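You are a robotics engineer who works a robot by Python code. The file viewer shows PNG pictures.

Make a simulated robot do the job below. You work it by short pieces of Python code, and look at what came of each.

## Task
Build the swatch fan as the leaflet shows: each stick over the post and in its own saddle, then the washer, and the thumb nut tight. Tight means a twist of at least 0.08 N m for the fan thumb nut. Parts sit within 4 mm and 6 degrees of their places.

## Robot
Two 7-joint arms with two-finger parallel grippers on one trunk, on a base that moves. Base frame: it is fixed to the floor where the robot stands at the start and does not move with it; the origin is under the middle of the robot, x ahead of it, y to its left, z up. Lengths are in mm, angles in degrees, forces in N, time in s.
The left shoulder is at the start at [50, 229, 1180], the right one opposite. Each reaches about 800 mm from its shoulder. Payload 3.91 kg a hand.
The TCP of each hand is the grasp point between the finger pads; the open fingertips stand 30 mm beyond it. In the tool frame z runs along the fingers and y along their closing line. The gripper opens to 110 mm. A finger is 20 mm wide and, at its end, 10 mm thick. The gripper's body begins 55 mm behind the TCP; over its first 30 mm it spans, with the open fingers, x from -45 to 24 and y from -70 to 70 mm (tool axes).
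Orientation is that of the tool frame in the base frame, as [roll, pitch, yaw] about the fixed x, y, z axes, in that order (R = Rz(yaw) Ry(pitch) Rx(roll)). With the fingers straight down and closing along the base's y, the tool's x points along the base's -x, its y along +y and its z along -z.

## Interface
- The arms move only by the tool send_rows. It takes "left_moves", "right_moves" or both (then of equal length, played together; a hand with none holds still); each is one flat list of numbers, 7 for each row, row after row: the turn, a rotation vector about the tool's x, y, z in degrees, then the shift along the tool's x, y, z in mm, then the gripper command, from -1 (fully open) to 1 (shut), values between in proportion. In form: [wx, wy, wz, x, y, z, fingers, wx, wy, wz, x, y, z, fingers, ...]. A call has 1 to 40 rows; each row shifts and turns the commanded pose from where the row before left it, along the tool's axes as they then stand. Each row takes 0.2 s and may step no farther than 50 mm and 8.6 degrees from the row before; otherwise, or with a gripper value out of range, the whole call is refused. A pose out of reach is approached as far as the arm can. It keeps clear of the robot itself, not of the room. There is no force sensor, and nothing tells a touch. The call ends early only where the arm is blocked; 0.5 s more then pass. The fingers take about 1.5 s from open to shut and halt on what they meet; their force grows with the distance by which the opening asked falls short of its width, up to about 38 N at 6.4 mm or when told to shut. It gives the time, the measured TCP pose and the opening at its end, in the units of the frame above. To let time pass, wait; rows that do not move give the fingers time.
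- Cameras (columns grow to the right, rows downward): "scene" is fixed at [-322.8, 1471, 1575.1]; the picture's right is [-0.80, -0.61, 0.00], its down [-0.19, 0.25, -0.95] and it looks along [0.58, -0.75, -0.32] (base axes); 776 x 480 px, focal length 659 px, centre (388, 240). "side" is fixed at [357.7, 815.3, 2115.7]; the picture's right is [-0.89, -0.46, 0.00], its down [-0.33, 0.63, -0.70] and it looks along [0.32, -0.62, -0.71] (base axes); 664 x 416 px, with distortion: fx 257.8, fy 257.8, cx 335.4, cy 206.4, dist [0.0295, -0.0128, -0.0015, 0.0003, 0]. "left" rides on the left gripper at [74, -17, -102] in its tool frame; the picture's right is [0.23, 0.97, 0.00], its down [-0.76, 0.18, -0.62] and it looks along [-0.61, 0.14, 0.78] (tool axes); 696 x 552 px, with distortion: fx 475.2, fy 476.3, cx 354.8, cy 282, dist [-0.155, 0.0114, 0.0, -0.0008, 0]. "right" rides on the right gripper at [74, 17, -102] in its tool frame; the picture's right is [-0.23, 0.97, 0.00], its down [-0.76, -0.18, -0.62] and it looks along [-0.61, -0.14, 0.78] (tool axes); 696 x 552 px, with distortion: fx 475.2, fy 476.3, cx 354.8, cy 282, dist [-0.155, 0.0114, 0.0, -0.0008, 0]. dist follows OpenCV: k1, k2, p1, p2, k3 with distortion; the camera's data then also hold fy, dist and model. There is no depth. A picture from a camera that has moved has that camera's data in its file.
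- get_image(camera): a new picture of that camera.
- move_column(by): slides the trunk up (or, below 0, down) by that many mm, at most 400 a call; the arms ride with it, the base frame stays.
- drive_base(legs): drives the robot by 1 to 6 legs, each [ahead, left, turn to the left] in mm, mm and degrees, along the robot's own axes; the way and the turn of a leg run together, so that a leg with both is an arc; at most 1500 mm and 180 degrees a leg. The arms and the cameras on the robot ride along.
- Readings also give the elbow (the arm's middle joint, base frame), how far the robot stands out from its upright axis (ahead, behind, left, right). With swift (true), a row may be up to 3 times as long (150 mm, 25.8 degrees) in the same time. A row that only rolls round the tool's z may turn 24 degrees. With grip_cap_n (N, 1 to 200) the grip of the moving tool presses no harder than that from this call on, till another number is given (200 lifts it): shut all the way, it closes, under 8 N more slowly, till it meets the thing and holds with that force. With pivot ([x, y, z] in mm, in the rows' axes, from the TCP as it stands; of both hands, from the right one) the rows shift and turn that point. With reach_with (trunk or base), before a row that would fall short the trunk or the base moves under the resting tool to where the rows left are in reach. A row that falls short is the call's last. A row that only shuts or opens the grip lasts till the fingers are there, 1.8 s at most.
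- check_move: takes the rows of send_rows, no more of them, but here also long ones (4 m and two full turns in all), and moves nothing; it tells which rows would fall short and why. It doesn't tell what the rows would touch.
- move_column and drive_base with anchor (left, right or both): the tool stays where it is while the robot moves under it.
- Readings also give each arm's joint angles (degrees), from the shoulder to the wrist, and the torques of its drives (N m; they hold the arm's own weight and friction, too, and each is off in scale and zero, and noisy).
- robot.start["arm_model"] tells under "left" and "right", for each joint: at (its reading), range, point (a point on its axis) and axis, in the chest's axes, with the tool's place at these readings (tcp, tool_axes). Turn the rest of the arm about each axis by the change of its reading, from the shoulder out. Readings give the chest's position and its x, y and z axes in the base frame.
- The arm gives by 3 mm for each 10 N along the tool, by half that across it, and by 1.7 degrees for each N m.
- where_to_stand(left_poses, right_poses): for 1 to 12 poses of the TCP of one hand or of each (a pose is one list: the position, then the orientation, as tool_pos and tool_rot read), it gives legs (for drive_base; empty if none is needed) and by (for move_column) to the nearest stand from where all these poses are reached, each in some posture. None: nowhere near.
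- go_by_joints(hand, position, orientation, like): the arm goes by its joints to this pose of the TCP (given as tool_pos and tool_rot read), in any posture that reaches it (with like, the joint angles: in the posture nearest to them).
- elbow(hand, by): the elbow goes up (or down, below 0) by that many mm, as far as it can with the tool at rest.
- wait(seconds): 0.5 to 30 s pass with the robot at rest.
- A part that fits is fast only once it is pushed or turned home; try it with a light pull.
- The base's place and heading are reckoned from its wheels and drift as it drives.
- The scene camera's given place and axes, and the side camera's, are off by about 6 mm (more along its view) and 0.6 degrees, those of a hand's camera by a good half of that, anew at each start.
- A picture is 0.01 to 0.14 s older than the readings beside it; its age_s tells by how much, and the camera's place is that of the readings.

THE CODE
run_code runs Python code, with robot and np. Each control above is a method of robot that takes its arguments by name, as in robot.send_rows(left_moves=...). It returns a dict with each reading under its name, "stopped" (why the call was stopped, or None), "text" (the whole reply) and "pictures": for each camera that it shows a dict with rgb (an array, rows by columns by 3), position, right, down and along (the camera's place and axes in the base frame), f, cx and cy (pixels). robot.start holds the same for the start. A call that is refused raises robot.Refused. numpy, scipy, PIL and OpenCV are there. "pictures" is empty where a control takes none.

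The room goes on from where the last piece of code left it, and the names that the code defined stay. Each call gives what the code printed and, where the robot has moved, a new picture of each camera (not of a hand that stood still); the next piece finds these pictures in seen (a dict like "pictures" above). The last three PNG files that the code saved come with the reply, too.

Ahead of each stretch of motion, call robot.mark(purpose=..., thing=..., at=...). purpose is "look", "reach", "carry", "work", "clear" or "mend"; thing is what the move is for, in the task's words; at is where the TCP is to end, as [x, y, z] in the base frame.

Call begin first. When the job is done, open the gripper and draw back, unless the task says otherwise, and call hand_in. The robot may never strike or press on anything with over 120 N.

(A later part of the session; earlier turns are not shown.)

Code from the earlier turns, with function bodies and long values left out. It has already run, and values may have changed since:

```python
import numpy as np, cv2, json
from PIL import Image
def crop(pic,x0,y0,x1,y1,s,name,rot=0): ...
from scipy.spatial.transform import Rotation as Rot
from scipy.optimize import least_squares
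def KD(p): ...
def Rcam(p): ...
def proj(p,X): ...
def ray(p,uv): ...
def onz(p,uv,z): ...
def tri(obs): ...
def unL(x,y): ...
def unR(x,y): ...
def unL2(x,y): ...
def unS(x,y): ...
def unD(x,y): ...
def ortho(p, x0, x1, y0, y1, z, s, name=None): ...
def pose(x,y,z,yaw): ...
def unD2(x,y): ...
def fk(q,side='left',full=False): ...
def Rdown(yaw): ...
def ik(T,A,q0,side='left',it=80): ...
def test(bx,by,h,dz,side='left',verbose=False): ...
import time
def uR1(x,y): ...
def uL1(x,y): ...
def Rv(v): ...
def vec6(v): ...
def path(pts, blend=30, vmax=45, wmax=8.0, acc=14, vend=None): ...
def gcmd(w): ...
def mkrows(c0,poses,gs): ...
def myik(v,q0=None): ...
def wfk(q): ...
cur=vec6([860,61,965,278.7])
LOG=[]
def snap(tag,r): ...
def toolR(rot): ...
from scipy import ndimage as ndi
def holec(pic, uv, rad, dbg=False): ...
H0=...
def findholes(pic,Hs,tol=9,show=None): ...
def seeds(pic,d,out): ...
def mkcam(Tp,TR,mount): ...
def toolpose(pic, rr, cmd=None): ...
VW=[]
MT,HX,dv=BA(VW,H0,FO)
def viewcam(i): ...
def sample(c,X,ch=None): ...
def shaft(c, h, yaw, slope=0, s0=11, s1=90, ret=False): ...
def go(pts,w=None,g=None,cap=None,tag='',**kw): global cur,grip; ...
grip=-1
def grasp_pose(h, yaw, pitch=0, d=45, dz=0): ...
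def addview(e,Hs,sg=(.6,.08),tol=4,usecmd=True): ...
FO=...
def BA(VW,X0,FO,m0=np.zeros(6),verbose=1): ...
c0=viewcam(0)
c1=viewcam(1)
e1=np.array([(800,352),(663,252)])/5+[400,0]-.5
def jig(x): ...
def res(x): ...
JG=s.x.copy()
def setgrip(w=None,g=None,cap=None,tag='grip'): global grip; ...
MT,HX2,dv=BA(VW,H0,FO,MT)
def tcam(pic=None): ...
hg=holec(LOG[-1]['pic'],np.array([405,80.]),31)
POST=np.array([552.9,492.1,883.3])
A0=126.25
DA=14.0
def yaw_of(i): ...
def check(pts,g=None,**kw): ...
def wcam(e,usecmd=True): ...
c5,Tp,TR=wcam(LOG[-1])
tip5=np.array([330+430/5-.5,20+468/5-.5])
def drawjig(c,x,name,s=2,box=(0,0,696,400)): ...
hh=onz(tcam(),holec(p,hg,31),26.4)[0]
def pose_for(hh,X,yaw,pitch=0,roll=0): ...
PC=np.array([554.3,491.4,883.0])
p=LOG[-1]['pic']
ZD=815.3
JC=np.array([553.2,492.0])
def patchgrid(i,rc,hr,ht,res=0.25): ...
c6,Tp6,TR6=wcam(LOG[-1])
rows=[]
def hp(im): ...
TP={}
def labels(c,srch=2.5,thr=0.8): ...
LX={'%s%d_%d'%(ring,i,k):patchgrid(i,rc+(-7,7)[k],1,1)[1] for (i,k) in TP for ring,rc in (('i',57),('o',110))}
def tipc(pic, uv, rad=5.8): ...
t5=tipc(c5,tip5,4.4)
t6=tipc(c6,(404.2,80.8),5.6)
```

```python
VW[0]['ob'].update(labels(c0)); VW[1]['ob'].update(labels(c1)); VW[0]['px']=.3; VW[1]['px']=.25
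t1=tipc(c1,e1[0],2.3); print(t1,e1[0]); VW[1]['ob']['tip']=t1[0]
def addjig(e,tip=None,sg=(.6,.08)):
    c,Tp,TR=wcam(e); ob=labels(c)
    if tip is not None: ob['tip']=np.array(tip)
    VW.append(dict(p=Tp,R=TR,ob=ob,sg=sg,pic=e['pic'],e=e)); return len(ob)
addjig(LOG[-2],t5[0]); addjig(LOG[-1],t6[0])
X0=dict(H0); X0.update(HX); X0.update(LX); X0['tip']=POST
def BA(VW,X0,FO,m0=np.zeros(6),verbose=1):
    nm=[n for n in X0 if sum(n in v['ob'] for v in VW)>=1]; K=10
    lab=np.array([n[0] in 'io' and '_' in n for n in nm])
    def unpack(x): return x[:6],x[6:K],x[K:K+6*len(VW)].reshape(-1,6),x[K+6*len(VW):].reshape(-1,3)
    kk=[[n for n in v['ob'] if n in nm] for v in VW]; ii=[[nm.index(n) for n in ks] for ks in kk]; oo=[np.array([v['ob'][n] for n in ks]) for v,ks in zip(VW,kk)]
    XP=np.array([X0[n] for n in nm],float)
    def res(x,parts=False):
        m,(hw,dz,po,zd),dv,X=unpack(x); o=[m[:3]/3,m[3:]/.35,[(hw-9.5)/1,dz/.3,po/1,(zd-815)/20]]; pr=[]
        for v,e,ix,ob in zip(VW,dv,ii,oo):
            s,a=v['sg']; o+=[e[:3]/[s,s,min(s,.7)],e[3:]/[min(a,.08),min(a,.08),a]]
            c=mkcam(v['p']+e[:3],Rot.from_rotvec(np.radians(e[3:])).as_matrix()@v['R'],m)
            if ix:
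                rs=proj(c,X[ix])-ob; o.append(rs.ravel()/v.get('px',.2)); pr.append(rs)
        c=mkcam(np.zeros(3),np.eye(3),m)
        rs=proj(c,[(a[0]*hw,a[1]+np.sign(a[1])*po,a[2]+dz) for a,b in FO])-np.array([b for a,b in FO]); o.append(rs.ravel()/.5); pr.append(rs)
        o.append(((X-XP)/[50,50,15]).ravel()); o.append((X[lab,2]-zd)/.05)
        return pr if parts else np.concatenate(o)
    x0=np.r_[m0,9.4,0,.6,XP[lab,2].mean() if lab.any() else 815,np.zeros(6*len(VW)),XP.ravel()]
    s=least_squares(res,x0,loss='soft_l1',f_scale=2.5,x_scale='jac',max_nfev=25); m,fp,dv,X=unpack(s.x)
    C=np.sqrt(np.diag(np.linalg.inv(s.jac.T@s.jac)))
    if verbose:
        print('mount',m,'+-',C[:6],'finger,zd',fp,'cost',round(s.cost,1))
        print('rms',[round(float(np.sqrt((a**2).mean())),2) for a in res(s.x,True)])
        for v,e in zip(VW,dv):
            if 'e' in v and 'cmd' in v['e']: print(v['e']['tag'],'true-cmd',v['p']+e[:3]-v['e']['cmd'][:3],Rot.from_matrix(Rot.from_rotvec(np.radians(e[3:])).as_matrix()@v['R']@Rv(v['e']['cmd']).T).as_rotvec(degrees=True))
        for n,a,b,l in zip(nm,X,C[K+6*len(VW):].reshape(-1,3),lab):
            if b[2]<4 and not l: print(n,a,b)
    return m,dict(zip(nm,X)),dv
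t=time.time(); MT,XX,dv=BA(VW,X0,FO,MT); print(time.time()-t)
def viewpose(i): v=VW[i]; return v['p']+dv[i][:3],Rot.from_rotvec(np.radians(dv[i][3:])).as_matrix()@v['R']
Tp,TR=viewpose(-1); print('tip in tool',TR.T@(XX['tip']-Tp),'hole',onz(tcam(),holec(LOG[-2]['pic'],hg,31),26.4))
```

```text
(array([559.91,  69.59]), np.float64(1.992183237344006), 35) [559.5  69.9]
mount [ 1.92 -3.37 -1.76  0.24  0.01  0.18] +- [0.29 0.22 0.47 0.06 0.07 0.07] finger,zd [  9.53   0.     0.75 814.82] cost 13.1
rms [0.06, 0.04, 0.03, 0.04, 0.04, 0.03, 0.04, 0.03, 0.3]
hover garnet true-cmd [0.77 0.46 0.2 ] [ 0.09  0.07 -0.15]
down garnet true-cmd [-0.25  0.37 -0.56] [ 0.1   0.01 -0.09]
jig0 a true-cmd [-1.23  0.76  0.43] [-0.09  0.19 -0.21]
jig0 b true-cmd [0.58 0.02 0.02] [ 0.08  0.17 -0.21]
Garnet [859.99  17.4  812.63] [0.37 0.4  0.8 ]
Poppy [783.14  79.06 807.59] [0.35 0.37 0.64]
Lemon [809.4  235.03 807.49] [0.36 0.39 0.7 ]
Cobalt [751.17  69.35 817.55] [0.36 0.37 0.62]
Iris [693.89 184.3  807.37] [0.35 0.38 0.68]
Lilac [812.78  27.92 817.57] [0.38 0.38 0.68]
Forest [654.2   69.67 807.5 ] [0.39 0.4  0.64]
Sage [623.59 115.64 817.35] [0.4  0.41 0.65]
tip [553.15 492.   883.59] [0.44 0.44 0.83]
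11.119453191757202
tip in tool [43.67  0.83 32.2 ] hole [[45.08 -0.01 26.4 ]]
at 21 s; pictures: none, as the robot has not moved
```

```python
MAP=dict(XX); HX.update({k:v for k,v in XX.items() if k in H0}); TIP=XX['tip'].copy(); ZD=814.82
hh=onz(tcam(),np.array([404.6,80.7]),26.4)[0]
def solvepose(Tp,TR,ob,sg=(1.0,.12),px=.15):
    ks=list(ob); X=np.array([MAP[k] for k in ks]); U=np.array([ob[k] for k in ks])
    def res(x):
        c=mkcam(Tp+x[:3],Rot.from_rotvec(np.radians(x[3:])).as_matrix()@TR,MT)
        return np.r_[((proj(c,X)-U)/px).ravel(),x[:3]/sg[0],x[3:]/sg[1]]
    s=least_squares(res,np.zeros(6),loss='soft_l1',f_scale=2)
    return Tp+s.x[:3],Rot.from_rotvec(np.radians(s.x[3:])).as_matrix()@TR,float(np.sqrt((s.fun[:-6]**2).mean())*px)
def locjig(e,usetip=True,pr=True):
    c,Tp,TR=wcam(e); ob=labels(c,3.0); rms=0
    P_,R_=Tp,TR
    if len(ob)>=2: P_,R_,rms=solvepose(Tp,TR,ob)
    c=mkcam(P_,R_,MT); msg=''
    if usetip:
        u=proj(c,TIP)[0]; rad=1.5*475/((TIP-c['position'])@c['along']); t=tipc(e['pic'],u,rad); msg='tip d %s r %.1f/%.1f n %d'%(t[0]-u,t[1],rad,t[2])
        if t[2]>=22 and np.linalg.norm(t[0]-u)<4:
            ob['tip']=t[0]; P_,R_,rms=solvepose(Tp,TR,ob)
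    e['P']=P_;e['R']=R_;e['ob']=ob
    if pr: print('  n',len(ob),'rms %.2f'%rms,msg,'true-cmd',P_-e['cmd'][:3],Rot.from_matrix(R_@Rv(e['cmd']).T).as_rotvec(degrees=True),'hole-tip',P_+R_@hh-TIP)
    return P_,R_
P_,R_=locjig(LOG[-1]); d=TIP+[0,0,2.8]-(P_+R_@hh); print(d)
r=go([cur+np.r_[d,0,0,0]],tag='jig0 c',vmax=5,acc=2)
P_,R_=locjig(LOG[-1]); crop(LOG[-1]['pic'],360,36,450,126,10,'a.png')
```

```text
n 20 rms 0.03 tip d [-0.31  0.27] r 5.4/5.5 n 35 true-cmd [ 0.57 -0.    0.01] [ 0.1   0.16 -0.21] hole-tip [ 1.54 -0.66  5.78]
[-1.54  0.66 -2.98]
jig0 c t 21.3 rows 2 cmd [526.1  528.4  912.92 306.25   0.     0.  ] err [0.2  0.5  0.18] [ 0.04  0.28 -0.15] w 7.8 q [74, 128, -101, 95, 98, -66, 113] chest 1178.7
  n 20 rms 0.03 tip d [-0.24  0.45] r 5.7/5.7 n 37 true-cmd [1.01 0.16 0.36] [ 0.1   0.19 -0.19] hole-tip [0.44 0.18 3.14]
at 21 s; pictures: scene, side, a.png
```

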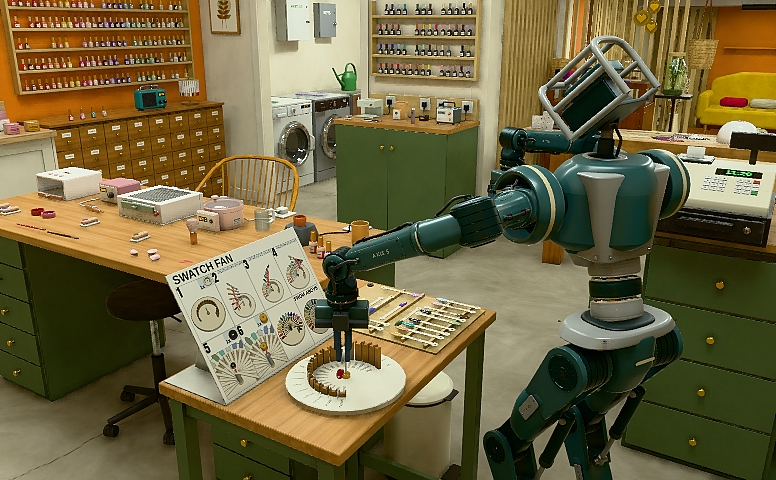

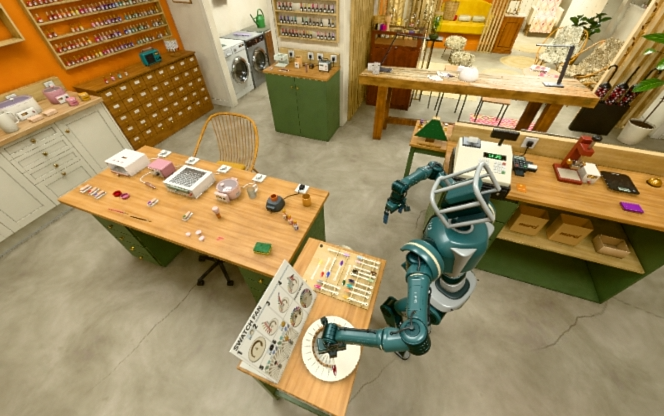

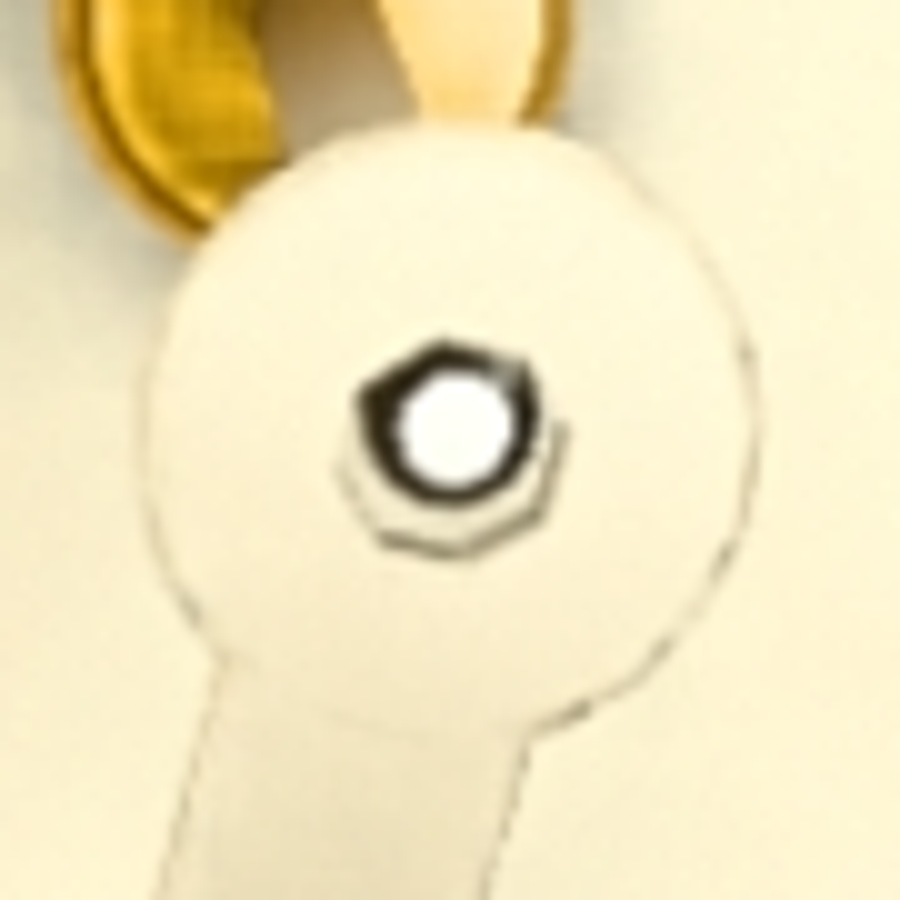

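```python
d=TIP+[0,0,-7]-(P_+R_@hh)
r=go([cur+np.r_[d[:2],-1,0,0,0],cur+np.r_[d,0,0,0]],tag='jig0 d',vmax=3,acc=1.5,blend=1)
P_,R_=locjig(LOG[-1]); crop(LOG[-1]['pic'],360,36,450,126,10,'a.png')
```

```text
jig0 d t 22.6 rows 5 cmd [525.66 528.22 902.78 306.25   0.     0.  ] err [ 0.44 -0.12  0.52] [ 0.12  0.34 -0.15] w 7.8 q [75, 128, -103, 95, 98, -64, 113] chest 1178.7
  n 20 rms 0.03 tip d [-0.21  0.22] r 5.9/6.0 n 37 true-cmd [ 0.89 -0.45  0.21] [ 0.13  0.21 -0.15] hole-tip [-0.11 -0.59 -7.18]
at 23 s; pictures: scene, left, side, a.png
```

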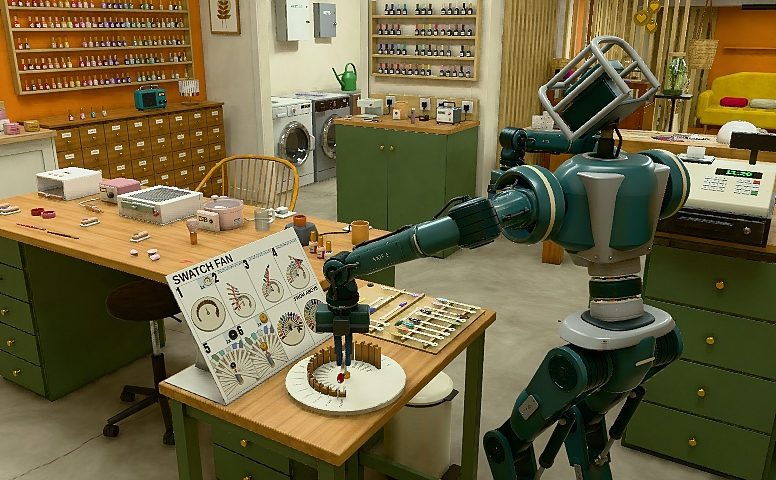

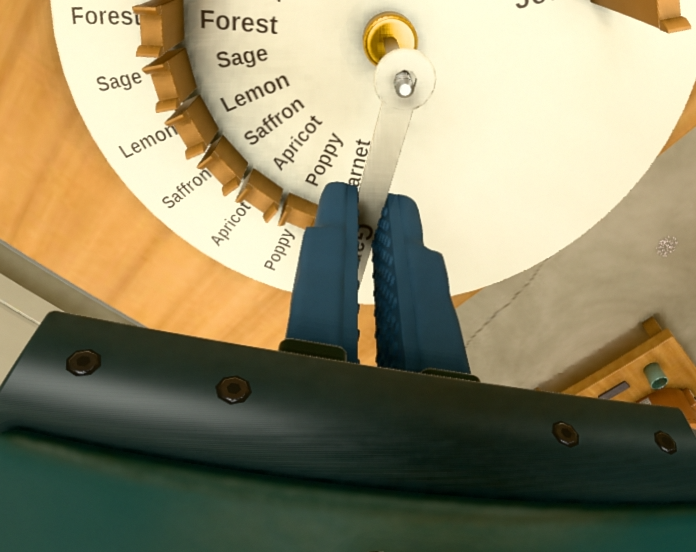

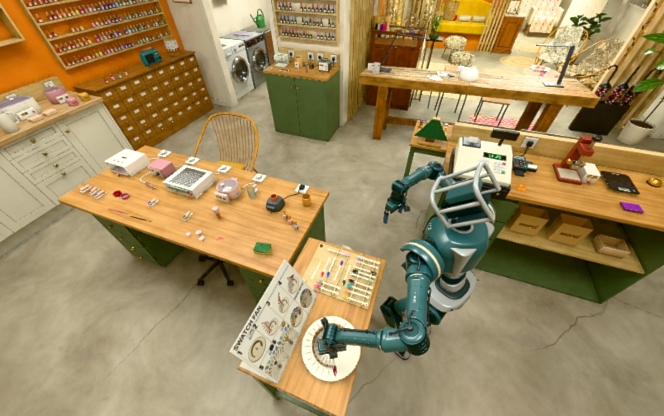

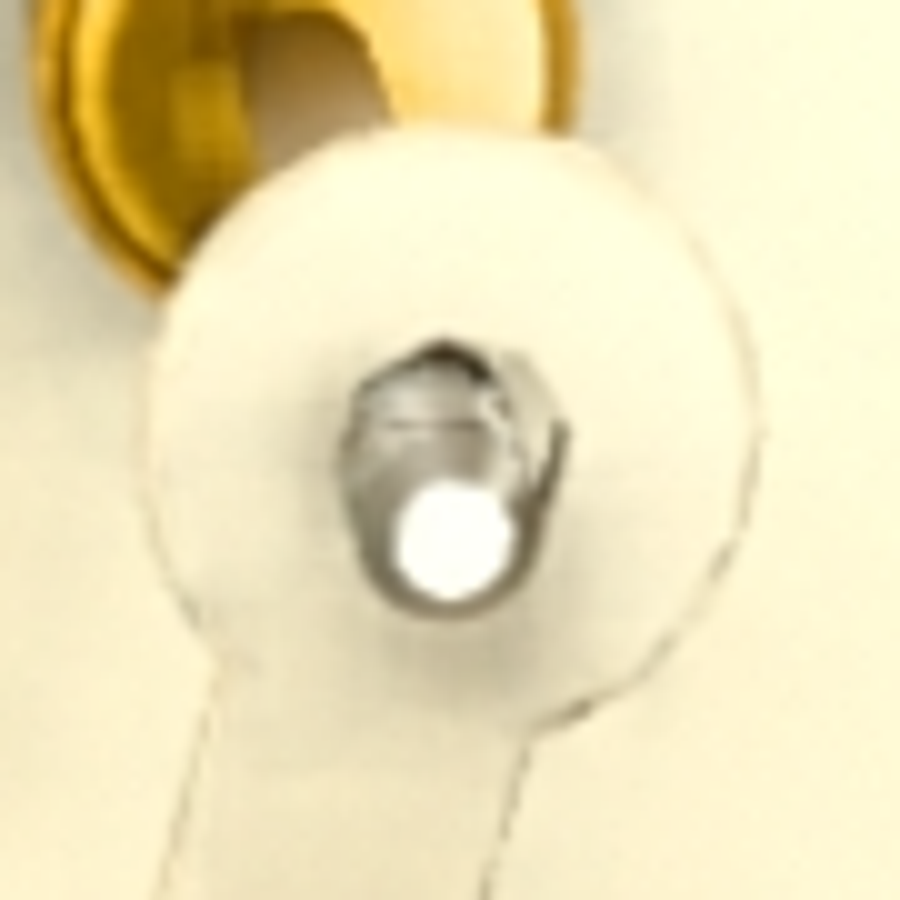

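```python
d=np.r_[TIP[:2],836]-(P_+R_@hh)
r=go([cur+np.r_[d[:2]*.8,-4,0,0,0],cur+np.r_[d[:2]*.8,d[2],0,0,0]],tag='jig0 e',vmax=8,acc=4,blend=2)
P_,R_=locjig(LOG[-1]); crop(LOG[-1]['pic'],360,36,460,156,9,'a.png')
def jcam(e):
    c=mkcam(e['P'],e['R'],MT); c['rgb']=e['pic']['rgb']; return c
JG2=JG.copy(); JG2[:2]=TIP[:2]; JG2[7]=TIP[2]
drawjig(jcam(LOG[-1]),JG2,'b.png',4,(60,0,420,330))
```

```text
jig0 e t 24.4 rows 7 cmd [525.74 528.69 862.37 306.25   0.     0.  ] err [ 0.96 -0.49  0.43] [ 0.04  0.28 -0.15] w 7.8 q [78, 124, -111, 92, 96, -59, 113] chest 1181.0
  n 15 rms 0.06 tip d [-0.81  0.48] r 7.7/8.2 n 22 true-cmd [ 1.33 -0.41 -0.01] [ 0.14  0.15 -0.15] hole-tip [  0.45  -0.07 -47.79]
at 24 s; pictures: scene, left, side, a.png, b.png
```

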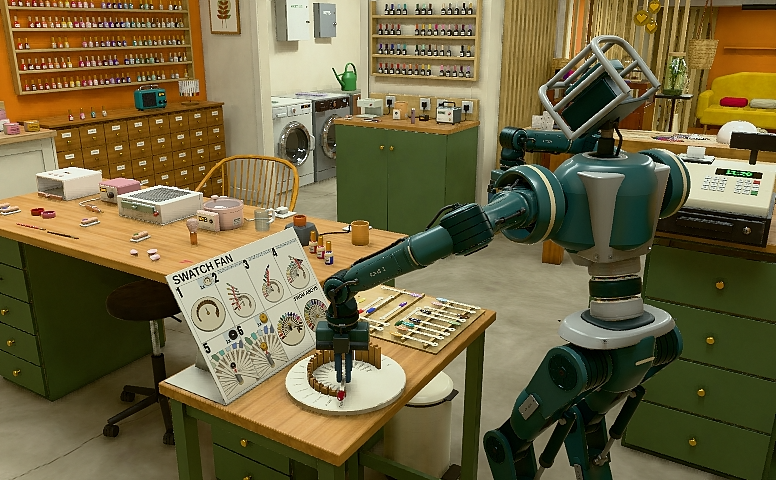

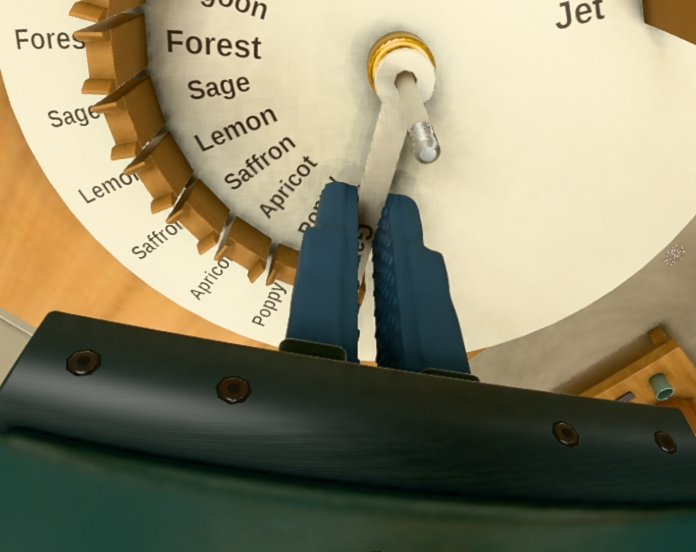

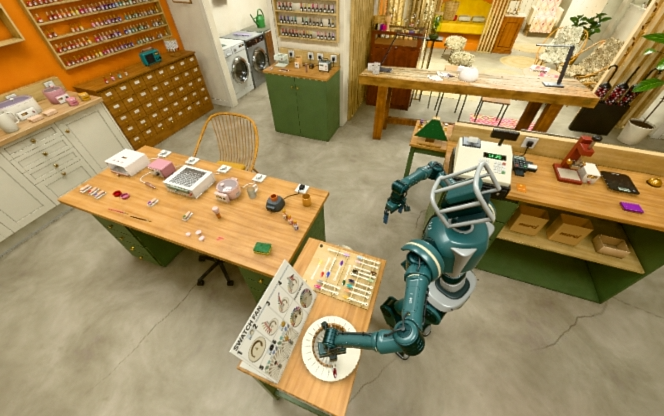

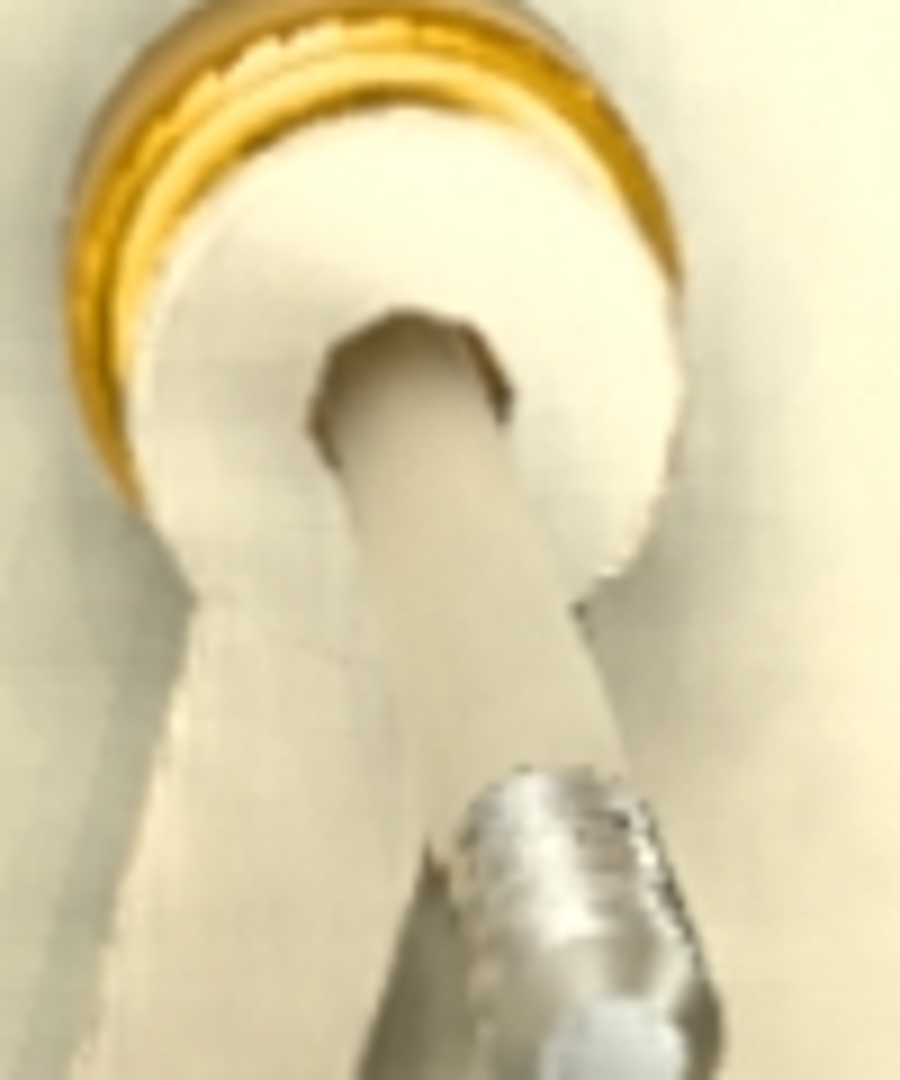

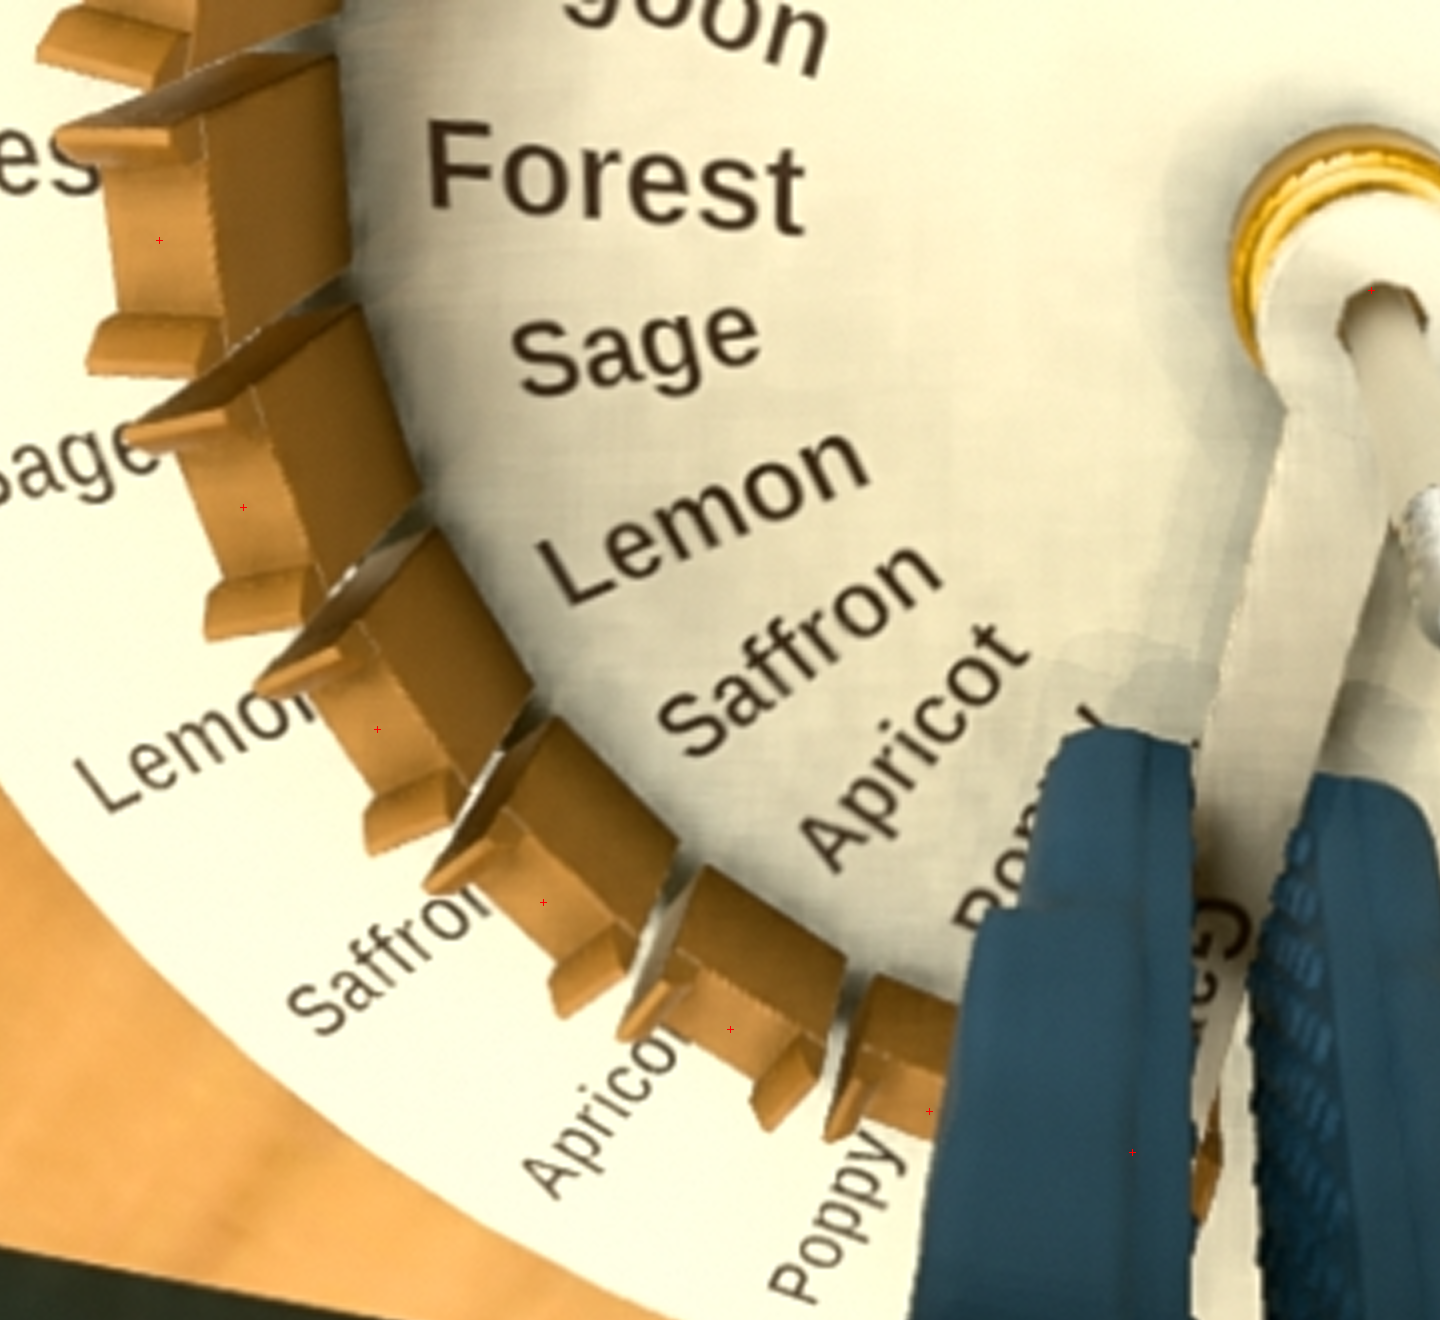

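```python
locjig(LOG[-5],usetip=False)
def floorgrid(i,z,a0=126.25,da=14.0):
    a=np.radians(a0-da*i); er=np.array([np.cos(a),np.sin(a),0]); et=np.array([-np.sin(a),np.cos(a),0])
    u=np.arange(-8,8.01,.1); v=np.arange(-11,11.01,.1)
    return np.r_[TIP[:2],z]+(82+u)[None,:,None]*er+v[::-1][:,None,None]*et
rows=[]
for e in (LOG[-5],LOG[-4],LOG[-1]):
    ims=[]
    for i in (1,2,3,4,5,6,7,17):
        im=sample(jcam(e),floorgrid(i,824.8+2.4*i)).clip(0,255).astype(np.uint8).copy()
        cv2.rectangle(im,(80-40,110-60),(80+40,110+60),(255,0,0),1); ims.append(im)
    rows.append(np.hstack(ims))
Image.fromarray(np.vstack(rows)).save('a.png')
```

```text
n 21 rms 0.02  true-cmd [-1.25  0.65  0.43] [-0.05  0.18 -0.22] hole-tip [20.36 -7.43 32.68]
at 24 s; pictures: a.png
```

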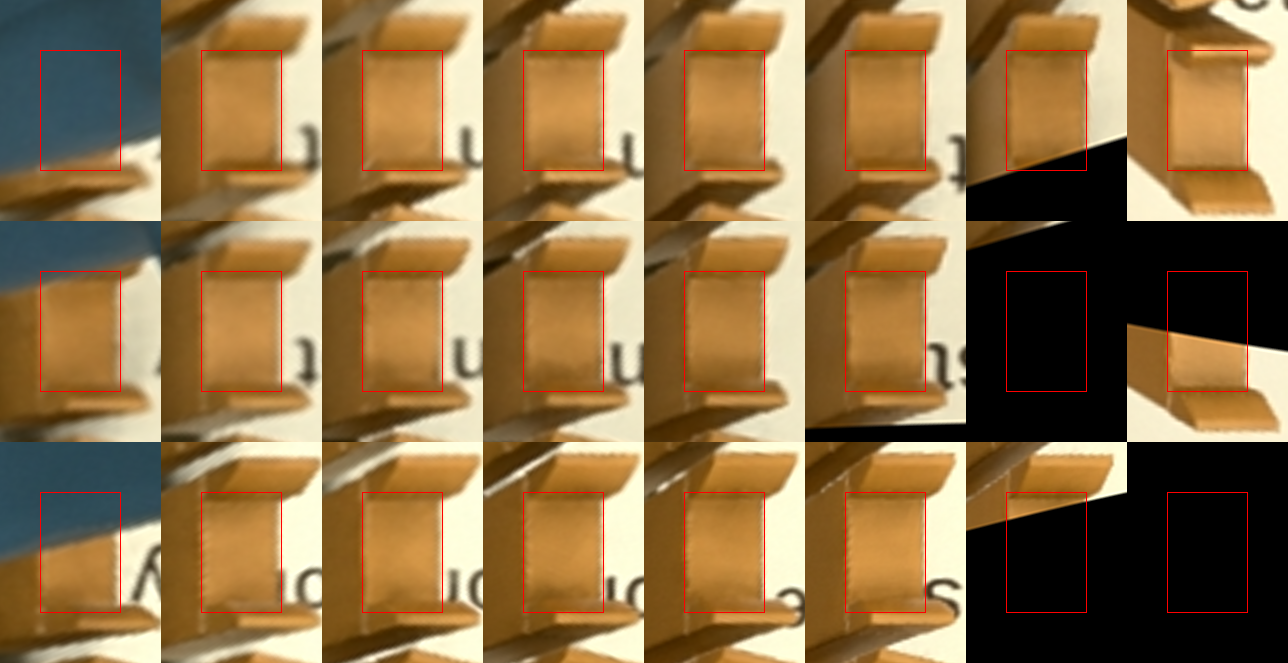

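```python
def yaw_of(i): return 126.1+180-14.0*i
def seat_z(i): return 824.8+1.2+2.4*i
d=np.r_[TIP[:2],seat_z(0)+0.2]-(P_+R_@hh)
r=go([cur+np.r_[d[:2]*.8,d[2],0,0,0]],tag='jig0 f',vmax=5,acc=2.5)
P_,R_=locjig(LOG[-1],usetip=False); crop(LOG[-1]['pic'],340,20,480,220,5,'a.png')
robot.mark(purpose='clear',thing='Garnet stick',at=(cur[:3]+[0,0,60]).tolist())
r=setgrip(w=18,tag='open0'); crop(LOG[-1]['pic'],280,20,480,370,3,'b.png')
```

```text
jig0 f t 25.4 rows 3 cmd [525.39 528.74 852.78 306.25   0.     0.  ] err [2.11 0.36 1.12] [ 0.04  0.28 -0.15] w 7.8 q [79, 124, -113, 91, 97, -58, 113] chest 1181.0
  n 12 rms 0.03  true-cmd [ 1.09 -0.32  0.53] [ 0.03  0.2  -0.2 ] hole-tip [ -0.21   0.01 -56.79]
open0 t 25.9 w 18.0 err [ 1.21 -0.24  0.22] None
at 26 s; pictures: scene, left, side, a.png, b.png
```

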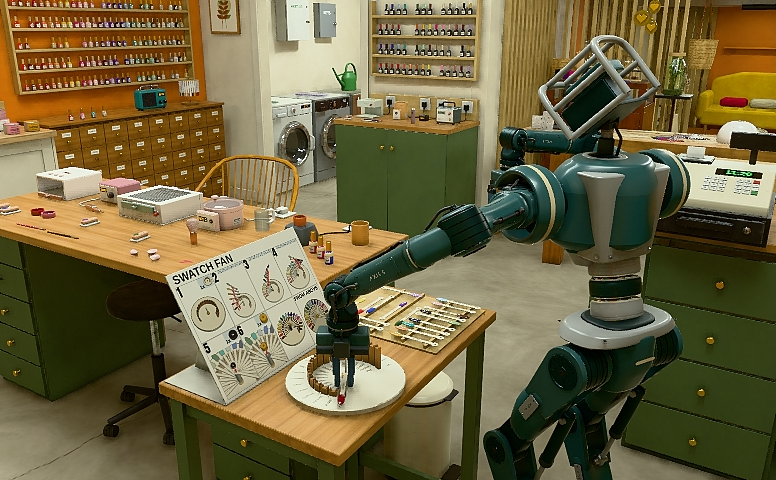

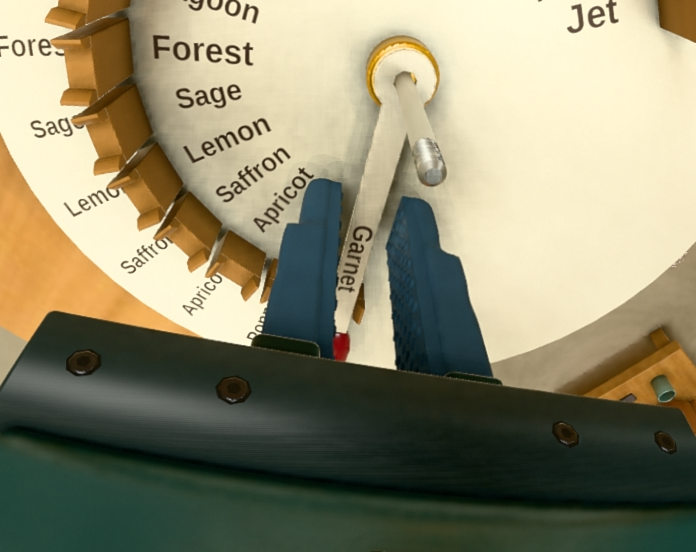

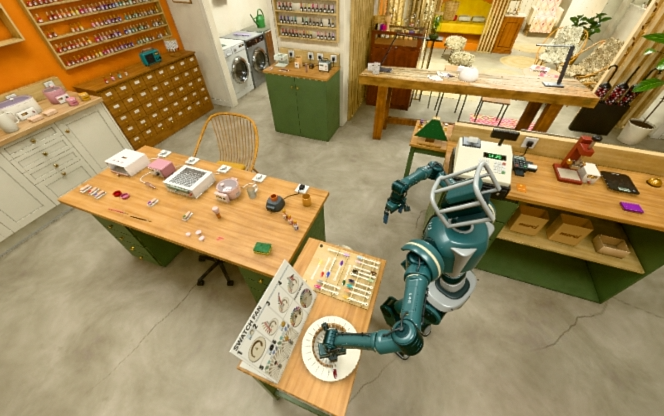

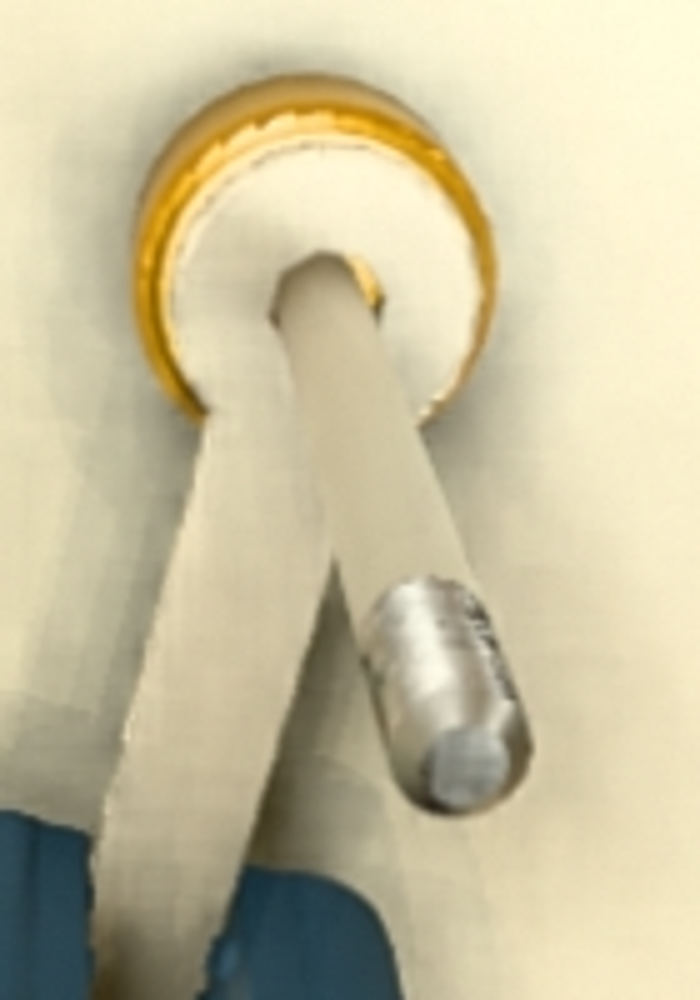

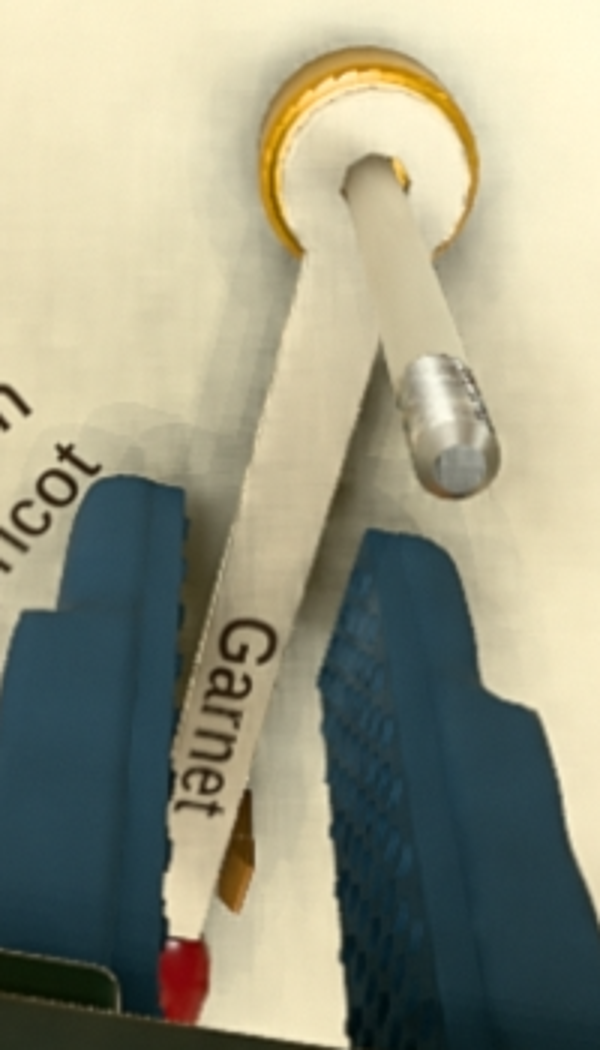

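```python
YAW=dict(Poppy=276.5,Lemon=94.7,Cobalt=276.5,Lilac=6.55)
def loctray(e,skip=(),pr=True):
    c,Tp,TR=wcam(e); ob=findholes(c,{k:HX[k] for k in GOOD if k not in skip},3.0); P_,R_,rms=Tp,TR,0
    if ob: P_,R_,rms=solvepose(Tp,TR,ob,sg=(.8,.1))
    e['P']=P_;e['R']=R_;e['ob']=ob
    if pr: print('  holes',list(ob),'rms %.2f'%rms,'true-cmd',P_-e['cmd'][:3],Rot.from_matrix(R_@Rv(e['cmd']).T).as_rotvec(degrees=True))
    return P_,R_
GOOD=['Poppy','Lemon','Cobalt','Iris','Lilac','Forest','Sage']
gp=grasp_pose(HX['Poppy'],YAW['Poppy'],0,45,1.2)
pts=[cur+[0,0,945-cur[2],0,0,0],[*gp[:2],925,gp[3]],gp+[0,0,14,0,0,0]]
check(pts,blend=[30,45])
robot.mark(purpose='reach',thing='Poppy stick',at=gp[:3].tolist())
r=go(pts,blend=[30,45],tag='hover Poppy',vend=9)
P_,R_=loctray(LOG[-1]); print(shaft(jcam(LOG[-1]),HX['Poppy'],276.5))
```

```text
17 every row is in reach
hover Poppy t 29.7 rows 17 cmd [778.05 123.77 850.39 276.5    0.     0.  ] err [-0.45  0.63 -1.49] [ 0.2   0.02 -0.1 ] w 18.0 q [68, 61, -84, 85, 80, -75, 144] chest 1182.7
  holes ['Poppy', 'Cobalt'] rms 0.03 true-cmd [ 0.31  0.62 -0.47] [ 0.07  0.04 -0.14]
(np.float64(276.45481959838736), np.float64(0.09443503507839798), np.float64(8.716860735595475), 35)
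at 30 s; pictures: scene, left, side
```

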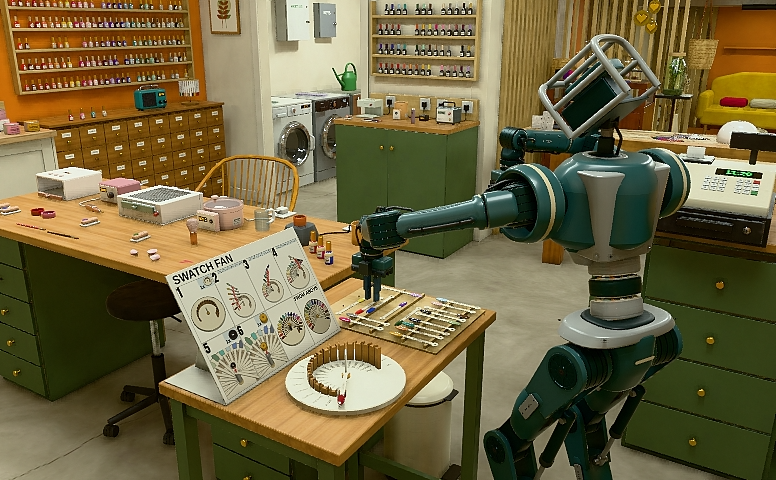

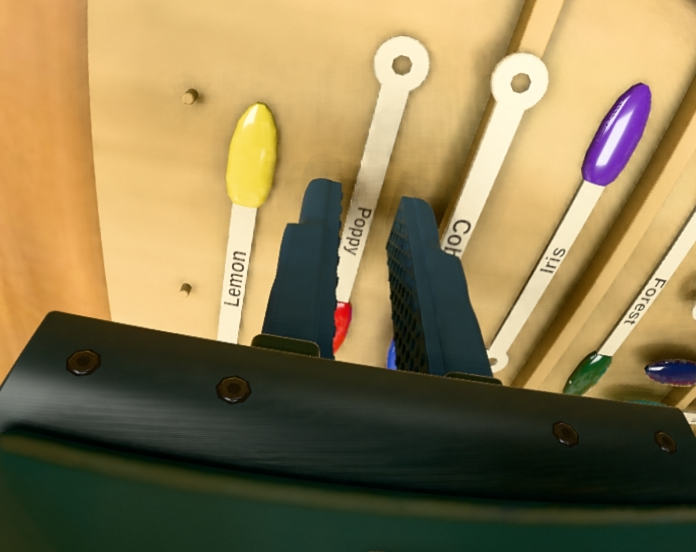

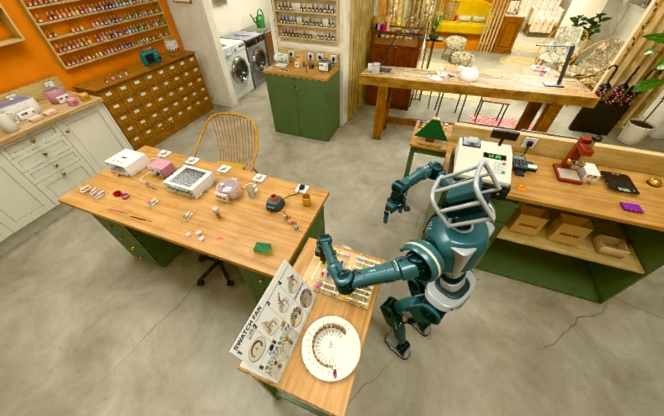

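```python
def toward(gp,e,k=1.0):
    # commanded pose that should bring the true pose to gp, given the error seen at view e
    v=gp.copy(); v[:3]-=k*(e['P']-e['cmd'][:3]); return v
t=toward(gp,LOG[-1],.8); t[2]-=0.6
r=go([t],tag='down Poppy',vmax=7,acc=5,vend=2.5)
P_,R_=loctray(LOG[-1]); print('hole in tool',R_.T@(HX['Poppy']-P_)); print(LOG[-2]['tq'],LOG[-1]['tq'])
crop(LOG[-1]['pic'],270,20,480,330,3.5,'a.png')
```

```text
down Poppy t 30.9 rows 4 cmd [777.8  123.27 836.17 276.5    0.     0.  ] err [-0.2   0.23 -0.27] [0.2  0.02 0.  ] w 18.0 q [66, 60, -84, 84, 80, -74, 144] chest 1182.7
  holes ['Poppy', 'Cobalt'] rms 0.04 true-cmd [0.87 0.94 0.  ] [ 0.06  0.01 -0.11]
hole in tool [45.41  0.57 28.53]
[11.16  4.06  5.47  2.02 -0.08  0.29  0.08] [10.88  3.41  5.27  1.38 -0.02  0.33 -0.02]
at 31 s; pictures: scene, left, side, a.png
```

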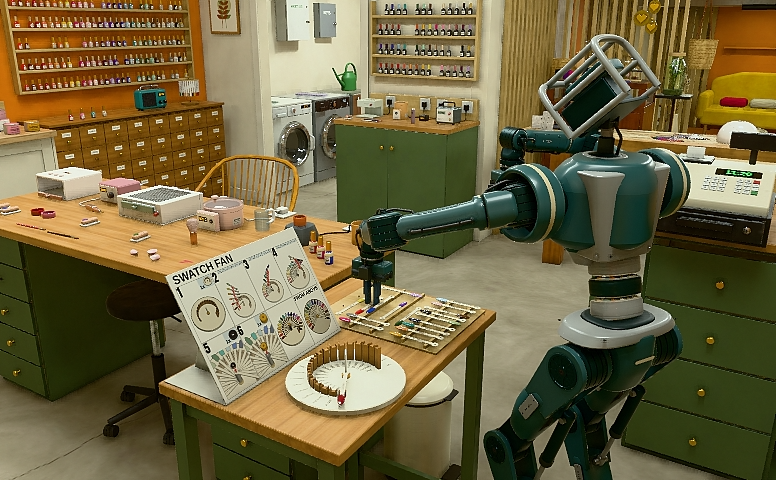

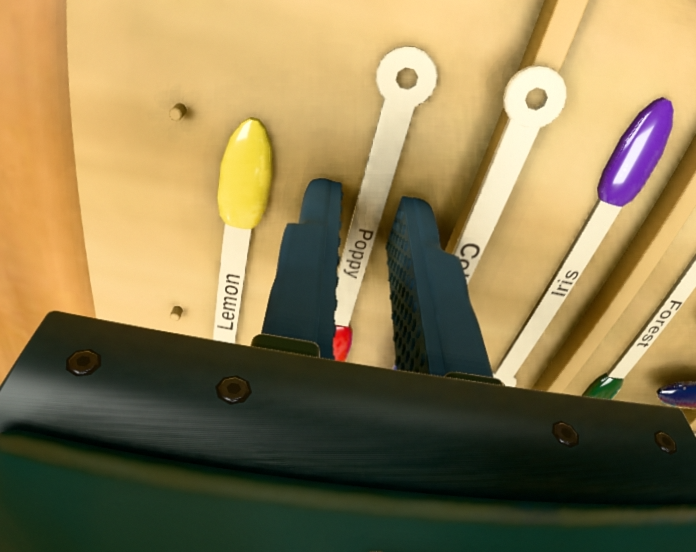

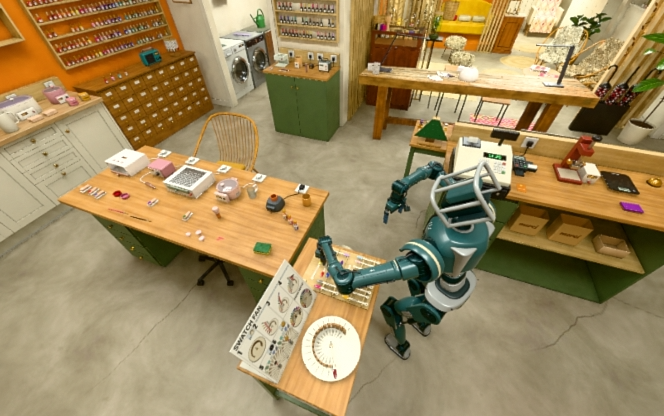

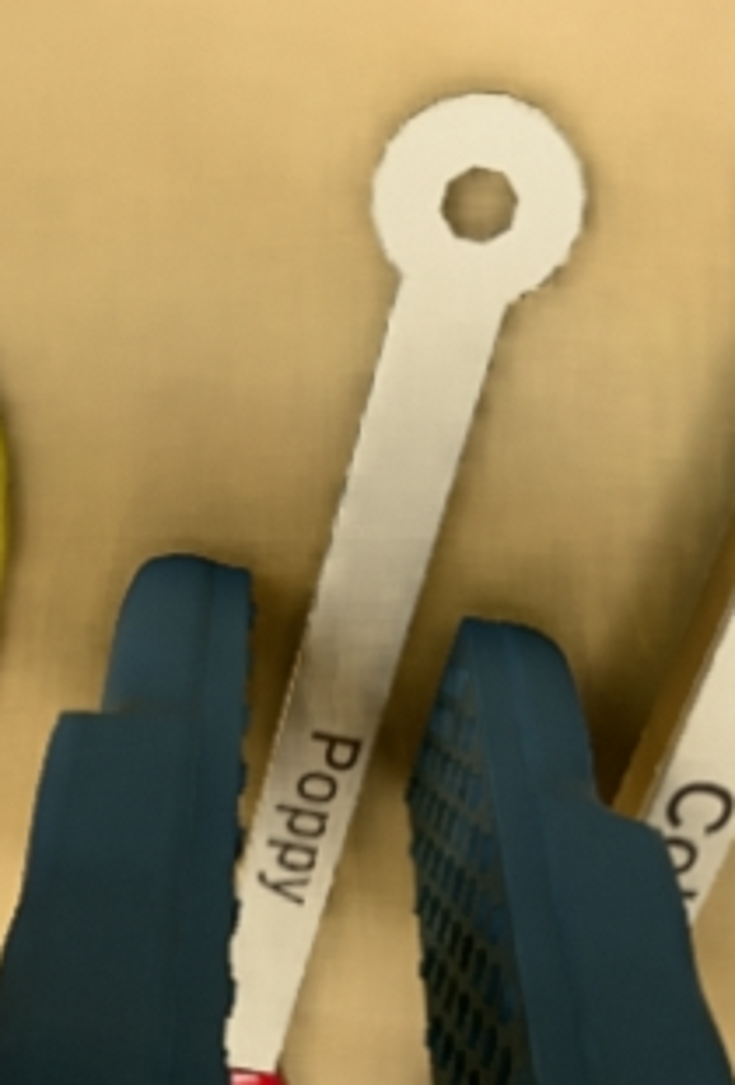

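```python
def closeon(dz=0.0,cap=12,tag='close'):
    global cur,grip
    rows=[]
    if dz:
        t=cur+[0,0,-dz,0,0,0]; rows=mkrows(cur,[t],1.0); cur=t
    r=robot.send_rows(left_moves=rows+[0,0,0,0,0,0,1.0],grip_cap_n=cap); grip=1.0; snap(tag,r)
    print(tag,'t',r['clock'],'w',r['left_width'],'err',LOG[-1]['pos']-cur[:3],'tq',LOG[-1]['tq'],r['stopped']); return r
r=closeon(0.6); P_,R_=loctray(LOG[-1],skip=['Poppy'])
hg=holec(LOG[-1]['pic'],np.array([405,78.]),31); print(hg)
if 7<r['left_width']<9.5:
    robot.mark(purpose='carry',thing='Poppy stick',at=pose_for(hh,[TIP[0],TIP[1],seat_z(1)],yaw_of(1))[:3].tolist())
    r=go([cur+[0,0,20,0,0,0]],tag='lift Poppy',vmax=12,acc=5,vend=10)
    print(holec(LOG[-1]['pic'],np.array([405,78.]),31))
crop(LOG[-2]['pic'],270,20,480,330,3.5,'a.png');crop(LOG[-1]['pic'],270,20,480,330,3.5,'b.png')
```

```text
close t 32.2 w 8.2 err [-0.2   0.13  0.23] tq [10.22  3.93  4.45  1.6  -0.03  0.33  0.03] None
  holes ['Cobalt'] rms 0.00 true-cmd [0.79 0.87 0.3 ] [ 0.03 -0.06 -0.06]
[403.73  77.93]
lift Poppy t 33.1 rows 3 cmd [777.8  123.27 855.57 276.5    0.     0.  ] err [-1.   -0.47 -0.67] [ 0.01 -0.1   0.1 ] w 8.2 q [68, 61, -83, 86, 80, -76, 144] chest 1182.7
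[403.73  77.89]
at 33 s; pictures: scene, left, side, a.png, b.png
```

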